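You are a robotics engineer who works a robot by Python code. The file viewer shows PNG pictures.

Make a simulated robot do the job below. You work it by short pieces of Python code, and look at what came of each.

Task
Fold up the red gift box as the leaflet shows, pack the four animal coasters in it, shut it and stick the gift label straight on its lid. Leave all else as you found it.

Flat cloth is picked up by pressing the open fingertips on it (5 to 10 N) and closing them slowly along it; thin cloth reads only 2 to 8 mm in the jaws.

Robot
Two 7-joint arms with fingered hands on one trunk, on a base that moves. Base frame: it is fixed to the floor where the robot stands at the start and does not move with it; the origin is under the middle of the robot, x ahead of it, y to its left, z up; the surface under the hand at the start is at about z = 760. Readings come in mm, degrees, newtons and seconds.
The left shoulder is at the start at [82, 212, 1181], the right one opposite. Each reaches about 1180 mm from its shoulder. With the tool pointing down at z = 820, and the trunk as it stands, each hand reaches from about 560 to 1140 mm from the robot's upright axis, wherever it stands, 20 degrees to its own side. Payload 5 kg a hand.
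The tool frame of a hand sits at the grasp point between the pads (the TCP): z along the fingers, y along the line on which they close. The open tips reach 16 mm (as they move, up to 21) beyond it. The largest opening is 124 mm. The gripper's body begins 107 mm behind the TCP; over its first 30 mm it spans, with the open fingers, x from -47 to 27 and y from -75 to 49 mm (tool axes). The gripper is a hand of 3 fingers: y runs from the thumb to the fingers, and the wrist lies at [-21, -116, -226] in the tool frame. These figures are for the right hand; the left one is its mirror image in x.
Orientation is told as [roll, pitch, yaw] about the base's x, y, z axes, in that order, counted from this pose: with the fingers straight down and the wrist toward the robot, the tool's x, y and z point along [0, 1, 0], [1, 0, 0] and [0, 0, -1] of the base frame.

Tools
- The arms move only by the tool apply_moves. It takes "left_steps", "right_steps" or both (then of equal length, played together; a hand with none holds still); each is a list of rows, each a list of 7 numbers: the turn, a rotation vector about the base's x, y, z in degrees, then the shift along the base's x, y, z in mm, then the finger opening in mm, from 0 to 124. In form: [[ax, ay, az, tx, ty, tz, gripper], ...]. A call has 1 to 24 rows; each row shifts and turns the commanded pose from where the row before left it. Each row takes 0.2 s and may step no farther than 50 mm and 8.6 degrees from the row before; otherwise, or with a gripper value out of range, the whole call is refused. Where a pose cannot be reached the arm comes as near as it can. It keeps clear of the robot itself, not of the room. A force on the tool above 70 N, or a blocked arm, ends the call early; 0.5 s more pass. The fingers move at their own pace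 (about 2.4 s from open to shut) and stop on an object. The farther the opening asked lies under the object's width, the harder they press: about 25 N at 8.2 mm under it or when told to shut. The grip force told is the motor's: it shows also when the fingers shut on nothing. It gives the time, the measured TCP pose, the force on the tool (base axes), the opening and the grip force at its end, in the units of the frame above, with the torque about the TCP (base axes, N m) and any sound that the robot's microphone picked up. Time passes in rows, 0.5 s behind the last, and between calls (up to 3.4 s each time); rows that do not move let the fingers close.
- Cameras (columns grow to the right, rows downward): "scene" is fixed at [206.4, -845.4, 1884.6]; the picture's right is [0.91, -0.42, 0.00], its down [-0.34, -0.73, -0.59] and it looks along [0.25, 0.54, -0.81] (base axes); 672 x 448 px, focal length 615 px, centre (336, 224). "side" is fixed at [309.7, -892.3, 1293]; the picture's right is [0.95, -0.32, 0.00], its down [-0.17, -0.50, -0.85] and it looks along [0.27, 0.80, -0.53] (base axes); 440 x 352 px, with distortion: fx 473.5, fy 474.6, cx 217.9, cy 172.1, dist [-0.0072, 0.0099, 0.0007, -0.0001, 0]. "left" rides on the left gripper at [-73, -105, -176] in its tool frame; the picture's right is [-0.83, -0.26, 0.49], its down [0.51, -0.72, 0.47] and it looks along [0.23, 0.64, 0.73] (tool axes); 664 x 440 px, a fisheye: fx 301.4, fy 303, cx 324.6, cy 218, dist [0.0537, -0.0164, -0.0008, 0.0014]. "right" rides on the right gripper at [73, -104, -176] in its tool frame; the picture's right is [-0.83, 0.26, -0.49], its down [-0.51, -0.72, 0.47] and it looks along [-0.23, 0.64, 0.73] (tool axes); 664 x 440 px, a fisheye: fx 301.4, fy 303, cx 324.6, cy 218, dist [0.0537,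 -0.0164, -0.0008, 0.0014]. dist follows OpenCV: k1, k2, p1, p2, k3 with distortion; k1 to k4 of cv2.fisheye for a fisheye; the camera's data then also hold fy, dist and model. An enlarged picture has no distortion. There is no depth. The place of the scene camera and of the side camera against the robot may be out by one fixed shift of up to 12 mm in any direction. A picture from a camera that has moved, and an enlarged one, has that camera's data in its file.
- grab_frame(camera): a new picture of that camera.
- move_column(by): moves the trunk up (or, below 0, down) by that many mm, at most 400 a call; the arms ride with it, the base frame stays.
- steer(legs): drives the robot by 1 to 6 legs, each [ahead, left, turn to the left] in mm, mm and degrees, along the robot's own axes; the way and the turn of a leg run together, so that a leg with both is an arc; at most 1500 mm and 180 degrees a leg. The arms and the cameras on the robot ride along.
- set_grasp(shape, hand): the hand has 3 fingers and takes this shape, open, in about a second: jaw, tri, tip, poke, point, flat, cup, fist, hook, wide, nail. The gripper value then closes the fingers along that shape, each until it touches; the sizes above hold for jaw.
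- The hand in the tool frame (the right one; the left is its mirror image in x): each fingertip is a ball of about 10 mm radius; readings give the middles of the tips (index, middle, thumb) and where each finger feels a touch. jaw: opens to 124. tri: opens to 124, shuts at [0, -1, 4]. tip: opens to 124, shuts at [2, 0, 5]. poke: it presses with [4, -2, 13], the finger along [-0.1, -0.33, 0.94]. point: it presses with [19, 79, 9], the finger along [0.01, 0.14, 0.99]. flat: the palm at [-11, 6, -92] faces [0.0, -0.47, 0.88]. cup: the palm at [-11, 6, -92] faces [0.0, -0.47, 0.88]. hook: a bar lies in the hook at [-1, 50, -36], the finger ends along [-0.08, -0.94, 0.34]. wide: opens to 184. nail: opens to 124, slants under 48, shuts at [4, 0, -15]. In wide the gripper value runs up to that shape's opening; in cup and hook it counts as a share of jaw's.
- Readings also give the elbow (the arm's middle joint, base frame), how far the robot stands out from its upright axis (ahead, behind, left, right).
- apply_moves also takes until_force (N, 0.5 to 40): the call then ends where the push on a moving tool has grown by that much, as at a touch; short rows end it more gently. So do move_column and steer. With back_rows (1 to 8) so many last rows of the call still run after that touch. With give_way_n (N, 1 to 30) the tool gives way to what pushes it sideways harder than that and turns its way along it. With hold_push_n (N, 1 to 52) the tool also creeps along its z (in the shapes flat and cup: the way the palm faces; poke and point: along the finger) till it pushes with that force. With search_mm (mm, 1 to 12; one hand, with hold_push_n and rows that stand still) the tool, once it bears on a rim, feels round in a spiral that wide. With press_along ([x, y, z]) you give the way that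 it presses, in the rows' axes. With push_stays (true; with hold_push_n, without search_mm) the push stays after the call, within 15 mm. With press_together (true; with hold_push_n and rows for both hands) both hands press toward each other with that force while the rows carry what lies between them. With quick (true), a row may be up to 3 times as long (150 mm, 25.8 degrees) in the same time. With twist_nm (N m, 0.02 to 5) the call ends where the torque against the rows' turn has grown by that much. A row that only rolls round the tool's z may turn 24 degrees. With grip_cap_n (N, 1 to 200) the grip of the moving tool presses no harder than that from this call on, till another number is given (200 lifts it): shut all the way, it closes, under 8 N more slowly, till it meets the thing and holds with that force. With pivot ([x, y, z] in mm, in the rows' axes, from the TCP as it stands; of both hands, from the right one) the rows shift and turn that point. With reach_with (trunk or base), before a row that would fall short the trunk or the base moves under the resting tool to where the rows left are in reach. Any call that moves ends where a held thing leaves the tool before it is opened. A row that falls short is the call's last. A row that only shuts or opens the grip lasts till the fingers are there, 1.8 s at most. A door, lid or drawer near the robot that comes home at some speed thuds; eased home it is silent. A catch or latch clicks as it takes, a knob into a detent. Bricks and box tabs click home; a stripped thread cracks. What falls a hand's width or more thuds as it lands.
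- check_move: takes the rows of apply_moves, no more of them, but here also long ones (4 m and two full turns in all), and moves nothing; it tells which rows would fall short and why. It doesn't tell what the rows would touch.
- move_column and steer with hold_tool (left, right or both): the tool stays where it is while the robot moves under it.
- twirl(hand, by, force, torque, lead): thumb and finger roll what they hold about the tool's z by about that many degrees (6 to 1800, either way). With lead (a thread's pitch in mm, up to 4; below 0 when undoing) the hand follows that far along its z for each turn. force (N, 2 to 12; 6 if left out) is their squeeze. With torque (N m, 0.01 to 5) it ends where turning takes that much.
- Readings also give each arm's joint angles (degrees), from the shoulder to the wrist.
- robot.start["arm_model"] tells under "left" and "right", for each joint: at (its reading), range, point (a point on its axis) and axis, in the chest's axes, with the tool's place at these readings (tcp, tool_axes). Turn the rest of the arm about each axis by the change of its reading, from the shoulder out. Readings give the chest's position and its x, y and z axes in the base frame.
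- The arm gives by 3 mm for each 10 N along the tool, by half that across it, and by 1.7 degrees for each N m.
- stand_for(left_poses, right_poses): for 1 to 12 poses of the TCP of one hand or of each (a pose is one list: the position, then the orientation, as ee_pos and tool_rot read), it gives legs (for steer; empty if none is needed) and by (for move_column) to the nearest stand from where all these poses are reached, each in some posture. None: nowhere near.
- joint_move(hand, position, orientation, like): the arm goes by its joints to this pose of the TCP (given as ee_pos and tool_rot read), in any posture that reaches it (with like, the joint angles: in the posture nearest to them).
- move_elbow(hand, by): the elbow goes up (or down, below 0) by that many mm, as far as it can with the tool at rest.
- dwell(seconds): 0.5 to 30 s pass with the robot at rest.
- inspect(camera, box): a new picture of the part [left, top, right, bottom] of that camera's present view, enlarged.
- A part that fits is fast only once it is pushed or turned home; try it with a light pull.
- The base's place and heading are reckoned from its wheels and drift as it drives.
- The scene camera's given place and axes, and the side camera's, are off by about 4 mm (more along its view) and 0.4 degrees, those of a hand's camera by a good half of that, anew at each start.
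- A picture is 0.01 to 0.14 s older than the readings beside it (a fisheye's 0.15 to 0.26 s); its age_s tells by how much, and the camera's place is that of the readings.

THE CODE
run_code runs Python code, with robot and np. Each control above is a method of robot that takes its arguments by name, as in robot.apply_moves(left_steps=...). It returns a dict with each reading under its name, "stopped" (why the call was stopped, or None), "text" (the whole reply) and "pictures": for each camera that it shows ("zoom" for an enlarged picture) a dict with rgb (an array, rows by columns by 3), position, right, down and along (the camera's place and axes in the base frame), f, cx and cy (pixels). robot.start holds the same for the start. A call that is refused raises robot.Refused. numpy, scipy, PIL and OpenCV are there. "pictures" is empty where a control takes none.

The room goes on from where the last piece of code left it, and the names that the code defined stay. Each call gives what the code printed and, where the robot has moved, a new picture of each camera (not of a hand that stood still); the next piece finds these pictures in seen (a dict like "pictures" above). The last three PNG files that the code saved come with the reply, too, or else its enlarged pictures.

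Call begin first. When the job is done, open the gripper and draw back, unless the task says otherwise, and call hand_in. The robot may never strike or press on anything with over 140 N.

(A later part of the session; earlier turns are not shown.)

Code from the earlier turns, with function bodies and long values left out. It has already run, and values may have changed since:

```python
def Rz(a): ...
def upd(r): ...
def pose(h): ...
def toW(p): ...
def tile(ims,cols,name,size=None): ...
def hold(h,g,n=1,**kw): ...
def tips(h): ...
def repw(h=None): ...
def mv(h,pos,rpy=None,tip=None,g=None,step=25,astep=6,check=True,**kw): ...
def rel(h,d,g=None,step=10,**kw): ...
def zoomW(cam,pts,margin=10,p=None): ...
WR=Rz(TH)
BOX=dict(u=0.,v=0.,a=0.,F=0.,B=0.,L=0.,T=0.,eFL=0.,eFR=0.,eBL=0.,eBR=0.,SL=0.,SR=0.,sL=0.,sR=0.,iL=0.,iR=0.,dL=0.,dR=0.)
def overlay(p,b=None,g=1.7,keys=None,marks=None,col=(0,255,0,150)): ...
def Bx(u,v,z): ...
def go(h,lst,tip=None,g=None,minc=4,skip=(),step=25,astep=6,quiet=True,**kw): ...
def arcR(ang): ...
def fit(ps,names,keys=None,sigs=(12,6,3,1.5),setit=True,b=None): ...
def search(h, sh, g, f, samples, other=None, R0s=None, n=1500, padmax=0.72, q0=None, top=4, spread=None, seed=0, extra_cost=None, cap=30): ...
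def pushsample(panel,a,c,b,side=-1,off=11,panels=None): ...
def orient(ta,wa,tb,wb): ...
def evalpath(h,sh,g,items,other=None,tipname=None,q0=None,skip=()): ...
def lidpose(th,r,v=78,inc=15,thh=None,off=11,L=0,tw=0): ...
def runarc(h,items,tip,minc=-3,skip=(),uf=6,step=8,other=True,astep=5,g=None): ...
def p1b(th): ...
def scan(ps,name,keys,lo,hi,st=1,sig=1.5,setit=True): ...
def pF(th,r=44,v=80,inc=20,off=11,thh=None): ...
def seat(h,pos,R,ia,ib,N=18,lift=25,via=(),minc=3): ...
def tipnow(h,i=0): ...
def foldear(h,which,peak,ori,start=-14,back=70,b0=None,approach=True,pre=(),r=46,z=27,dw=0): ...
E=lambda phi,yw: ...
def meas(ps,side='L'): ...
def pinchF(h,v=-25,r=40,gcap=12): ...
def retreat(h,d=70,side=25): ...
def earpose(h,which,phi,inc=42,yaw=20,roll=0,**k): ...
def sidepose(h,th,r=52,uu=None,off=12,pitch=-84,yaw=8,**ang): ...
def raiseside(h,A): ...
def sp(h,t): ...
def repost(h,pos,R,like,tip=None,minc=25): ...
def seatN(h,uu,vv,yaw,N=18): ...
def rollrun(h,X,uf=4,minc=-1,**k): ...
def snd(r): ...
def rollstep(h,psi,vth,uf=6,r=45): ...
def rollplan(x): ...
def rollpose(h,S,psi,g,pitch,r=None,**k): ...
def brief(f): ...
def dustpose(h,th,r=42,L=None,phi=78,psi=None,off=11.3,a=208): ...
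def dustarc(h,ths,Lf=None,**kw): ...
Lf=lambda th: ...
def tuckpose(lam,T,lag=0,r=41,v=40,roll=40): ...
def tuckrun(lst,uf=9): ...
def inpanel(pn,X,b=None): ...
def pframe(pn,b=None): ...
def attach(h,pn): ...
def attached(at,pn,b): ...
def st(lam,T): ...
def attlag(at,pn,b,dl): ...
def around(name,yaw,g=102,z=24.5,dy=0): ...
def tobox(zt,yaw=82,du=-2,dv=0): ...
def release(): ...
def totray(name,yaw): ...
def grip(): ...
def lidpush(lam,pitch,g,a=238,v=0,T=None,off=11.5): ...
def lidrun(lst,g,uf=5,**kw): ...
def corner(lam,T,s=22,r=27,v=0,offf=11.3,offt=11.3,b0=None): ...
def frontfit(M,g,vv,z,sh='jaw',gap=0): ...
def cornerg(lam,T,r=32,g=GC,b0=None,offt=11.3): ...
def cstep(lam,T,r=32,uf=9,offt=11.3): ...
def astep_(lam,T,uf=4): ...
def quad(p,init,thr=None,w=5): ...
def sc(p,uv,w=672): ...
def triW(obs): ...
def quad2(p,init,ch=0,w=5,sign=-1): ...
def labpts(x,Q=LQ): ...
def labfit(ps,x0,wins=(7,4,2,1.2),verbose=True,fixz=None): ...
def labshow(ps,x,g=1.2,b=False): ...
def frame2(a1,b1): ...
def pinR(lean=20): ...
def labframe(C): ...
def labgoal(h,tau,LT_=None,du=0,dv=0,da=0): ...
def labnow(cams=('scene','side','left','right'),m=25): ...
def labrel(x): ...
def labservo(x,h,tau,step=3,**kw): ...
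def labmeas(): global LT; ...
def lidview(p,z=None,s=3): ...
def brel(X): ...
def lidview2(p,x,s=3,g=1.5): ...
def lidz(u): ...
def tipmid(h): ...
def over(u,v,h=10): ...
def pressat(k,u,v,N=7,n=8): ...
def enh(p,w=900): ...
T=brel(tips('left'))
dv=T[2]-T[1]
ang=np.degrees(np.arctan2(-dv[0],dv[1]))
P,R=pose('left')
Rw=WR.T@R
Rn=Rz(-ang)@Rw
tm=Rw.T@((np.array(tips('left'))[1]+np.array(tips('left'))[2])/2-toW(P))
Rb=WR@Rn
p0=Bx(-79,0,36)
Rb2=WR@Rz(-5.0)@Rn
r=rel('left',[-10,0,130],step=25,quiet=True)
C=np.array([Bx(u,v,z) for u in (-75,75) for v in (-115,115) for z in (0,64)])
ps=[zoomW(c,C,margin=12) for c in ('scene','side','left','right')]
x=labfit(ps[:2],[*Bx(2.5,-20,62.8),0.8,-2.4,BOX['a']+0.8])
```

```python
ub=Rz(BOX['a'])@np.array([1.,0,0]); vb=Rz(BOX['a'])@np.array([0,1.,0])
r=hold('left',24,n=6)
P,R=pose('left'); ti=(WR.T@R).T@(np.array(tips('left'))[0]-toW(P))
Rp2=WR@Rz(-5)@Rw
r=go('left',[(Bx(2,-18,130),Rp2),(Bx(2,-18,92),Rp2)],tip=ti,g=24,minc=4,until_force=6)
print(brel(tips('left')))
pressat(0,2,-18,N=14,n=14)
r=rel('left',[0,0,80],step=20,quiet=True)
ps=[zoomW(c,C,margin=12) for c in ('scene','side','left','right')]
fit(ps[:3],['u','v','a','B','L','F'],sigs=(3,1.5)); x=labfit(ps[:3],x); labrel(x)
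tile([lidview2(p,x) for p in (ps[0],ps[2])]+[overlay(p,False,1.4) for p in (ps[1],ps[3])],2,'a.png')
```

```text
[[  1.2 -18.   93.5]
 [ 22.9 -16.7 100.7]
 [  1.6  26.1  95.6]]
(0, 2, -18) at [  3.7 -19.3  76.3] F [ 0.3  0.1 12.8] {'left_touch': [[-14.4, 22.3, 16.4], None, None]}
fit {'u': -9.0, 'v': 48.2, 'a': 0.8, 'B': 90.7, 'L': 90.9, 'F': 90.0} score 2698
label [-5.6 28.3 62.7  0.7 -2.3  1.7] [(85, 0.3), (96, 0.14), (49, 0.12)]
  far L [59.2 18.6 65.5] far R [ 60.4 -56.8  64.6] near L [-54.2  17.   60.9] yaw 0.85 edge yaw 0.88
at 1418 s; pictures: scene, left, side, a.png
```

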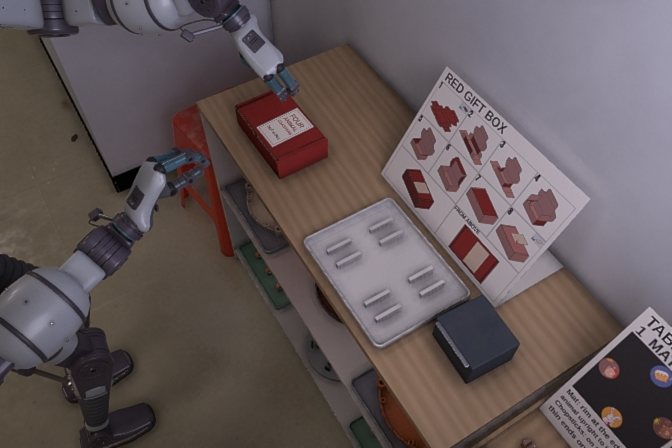

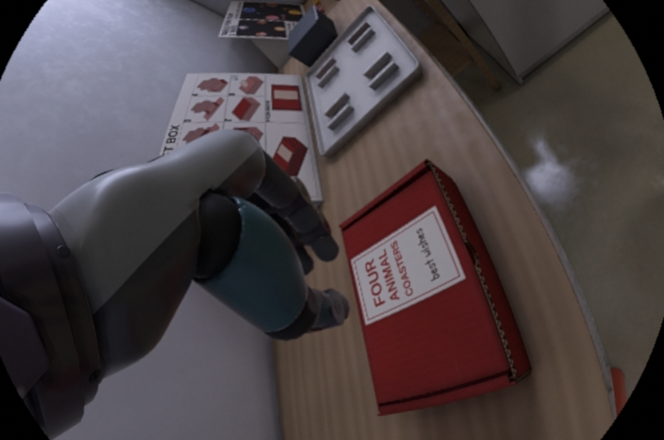

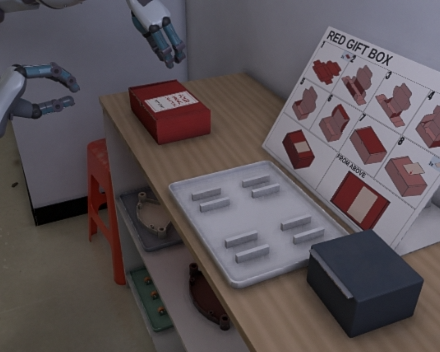

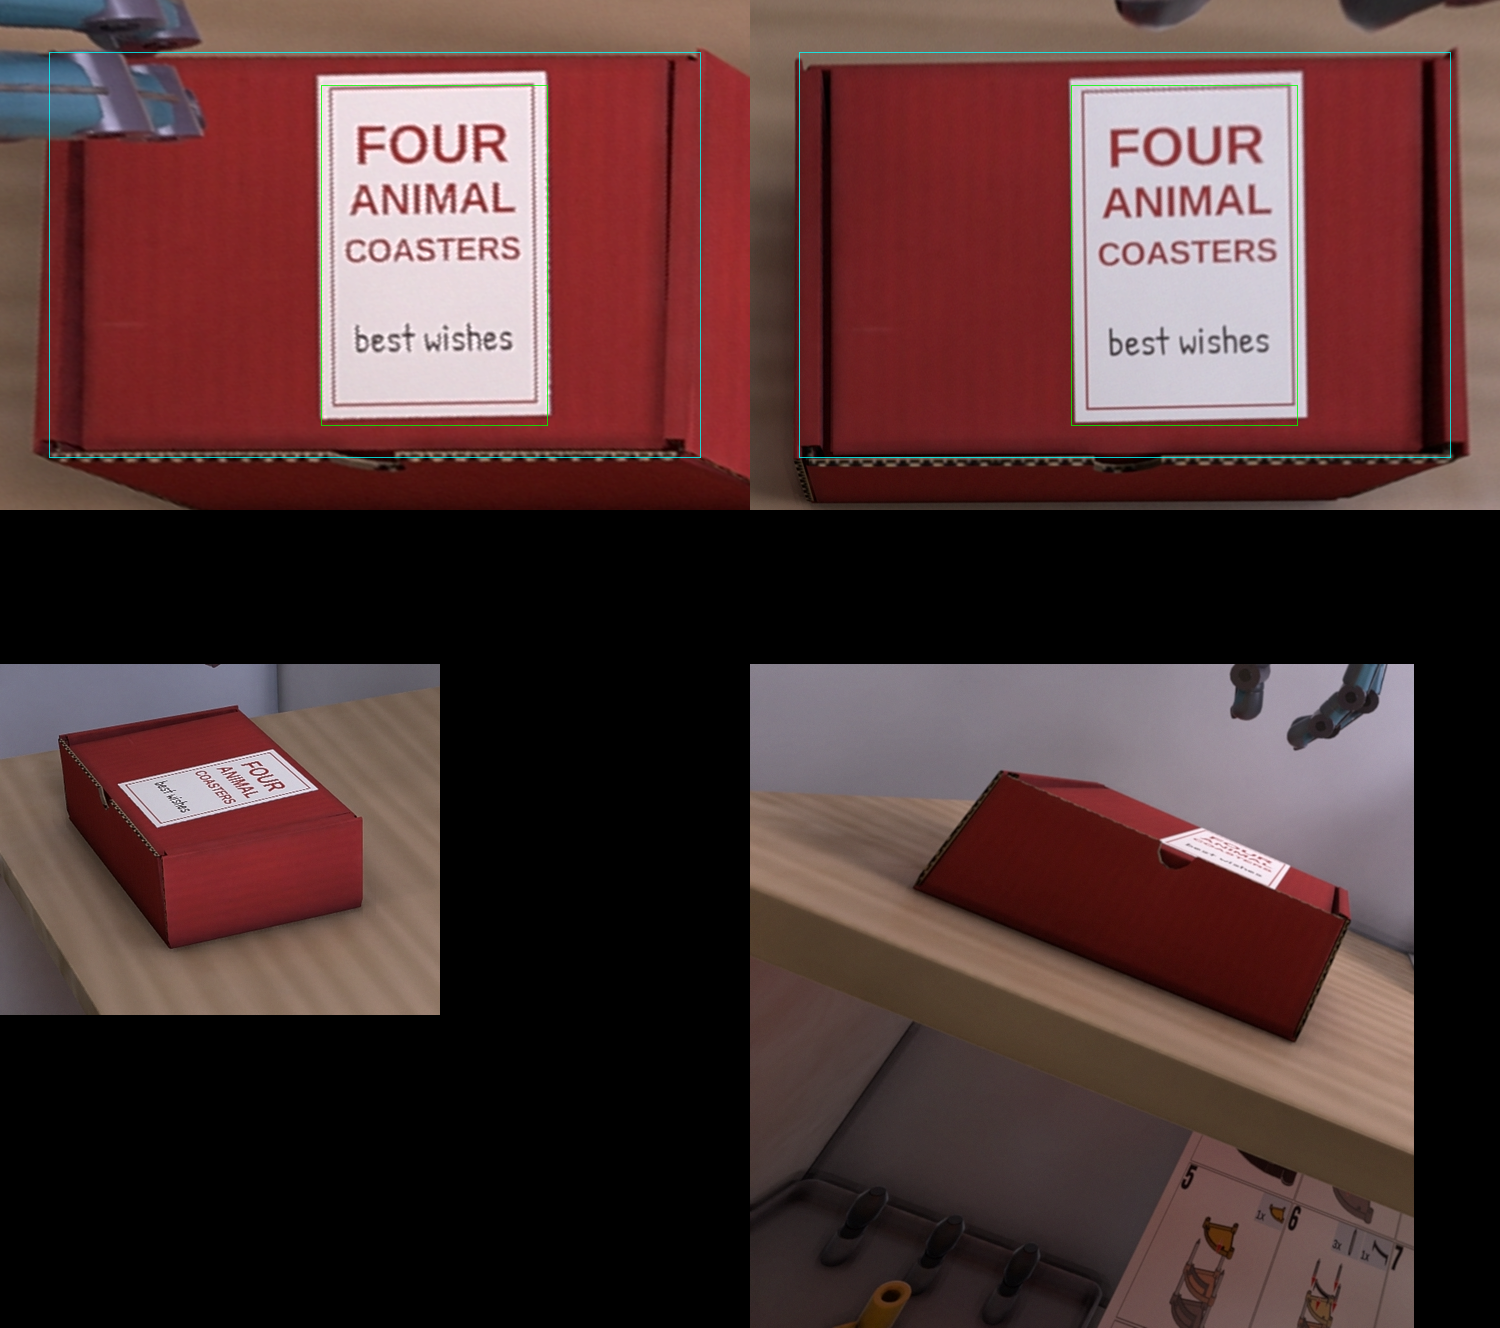

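```python
P,R=pose('right'); r=go('right',[(toW(P)+[-20,-90,30],R)],g=12,minc=4,until_force=10)
r=hold('right',100,n=8,grip_cap_n=200)
P,R=pose('left'); r=go('left',[(toW(P)+[-60,10,60],R),(toW(P)+[-190,50,80],R)],g=24,minc=4,until_force=10)
r=hold('left',100,n=8); repw('left'); repw('right')
r=upd(robot.dwell(seconds=15)); print(snd(r))
ps=[zoomW(c,C,margin=12) for c in ('scene','side','left','right')]
fit(ps[:2],['u','v','a','B','L','F'],sigs=(3,1.5)); x=labfit(ps[:2],x); labrel(x)
tile([overlay(p,False,1.4) for p in ps],2,'a.png')
```

```text
left W [-192.4  100.5  247.1] rpy [ 20.3  -0.7 -80. ] F [ 0.7  0.4 -0.4] w 102.2 ff 0.1 jaw 
   tips [[-188.9, 41.0, 240.5], [-165.4, 44.7, 248.1], [-201.7, 160.3, 242.5]] elb [-458.  572.  294.] q [ 50  51 -37 138  59 -73 -20]
right W [-277.4 -156.   197.2] rpy [  3.4 -74.3   7. ] F [0.3 0.9 0. ] w 99.7 ff 0.1 jaw 
   tips [[-258.2, -144.2, 254.1], [-253.7, -168.7, 252.5], [-290.4, -157.2, 137.6]] elb [-924. -390.  196.] q [-20  25 -12 133  40  26 -31]
{}
fit {'u': -8.7, 'v': 47.8, 'a': 0.7, 'B': 90.6, 'L': 90.9, 'F': 90.1} score 1829
label [-5.2 29.4 62.1  0.8 -2.4  1.4] [(95, 0.32), (96, 0.18)]
  far L [59.5 20.  65. ] far R [ 60.5 -55.5  63.9] near L [-53.9  18.6  60.2] yaw 0.71 edge yaw 0.74
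at 1453 s; pictures: scene, right, left, side, a.png
```

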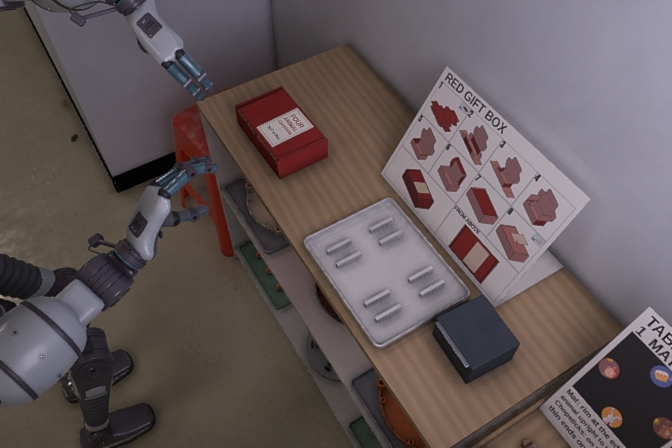

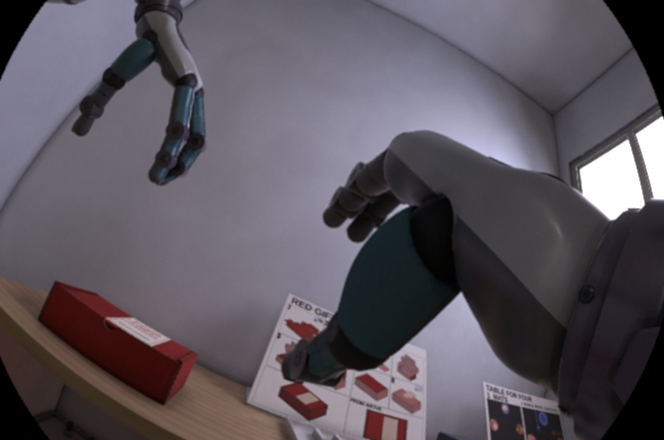

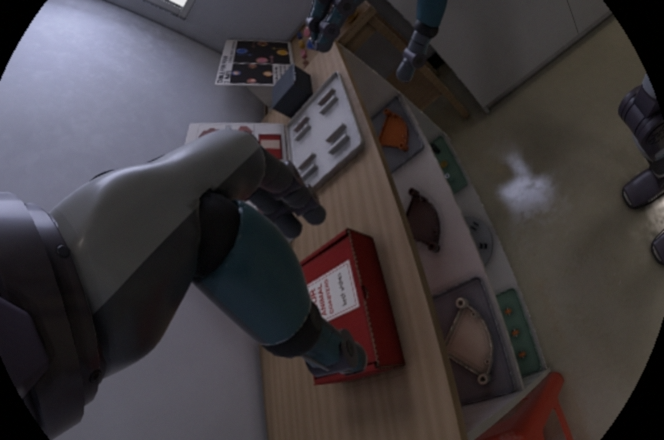

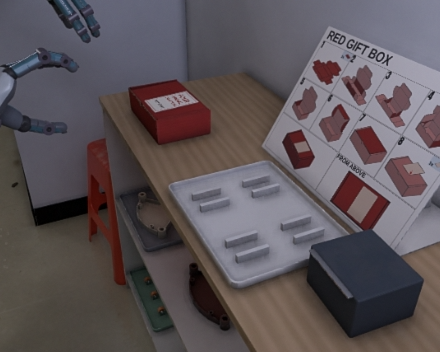

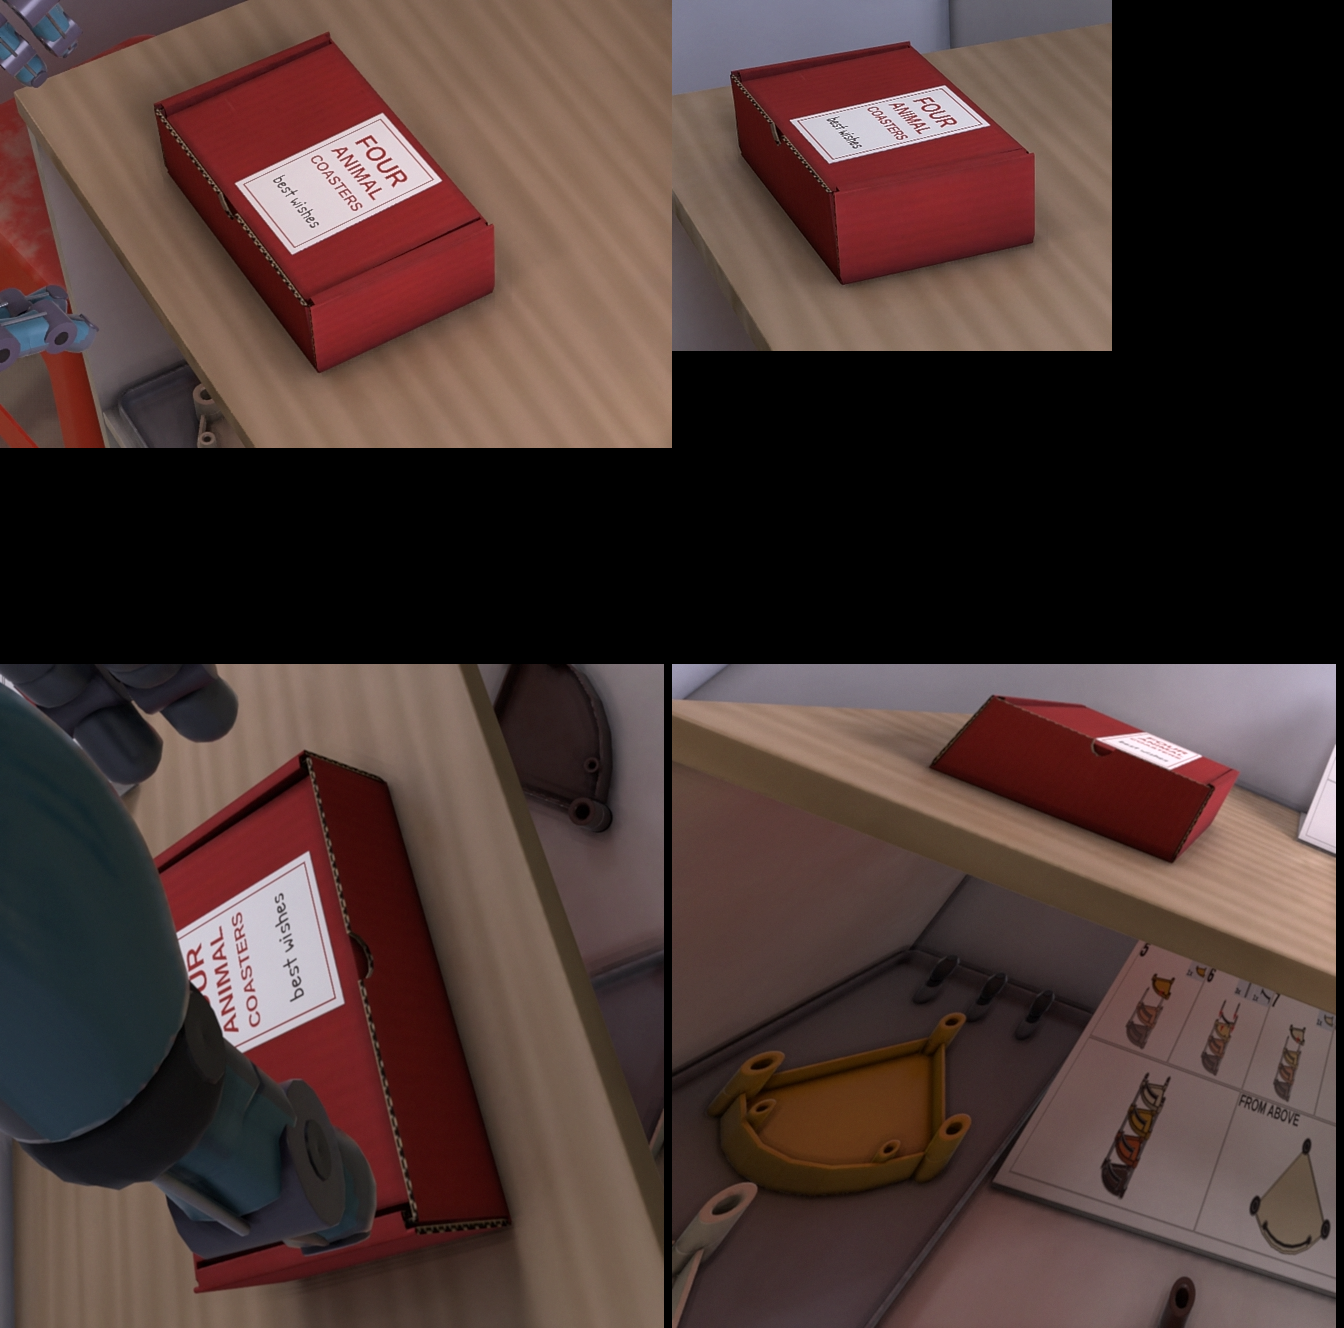

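Request:
hand_in()

```text
Handed in.
```

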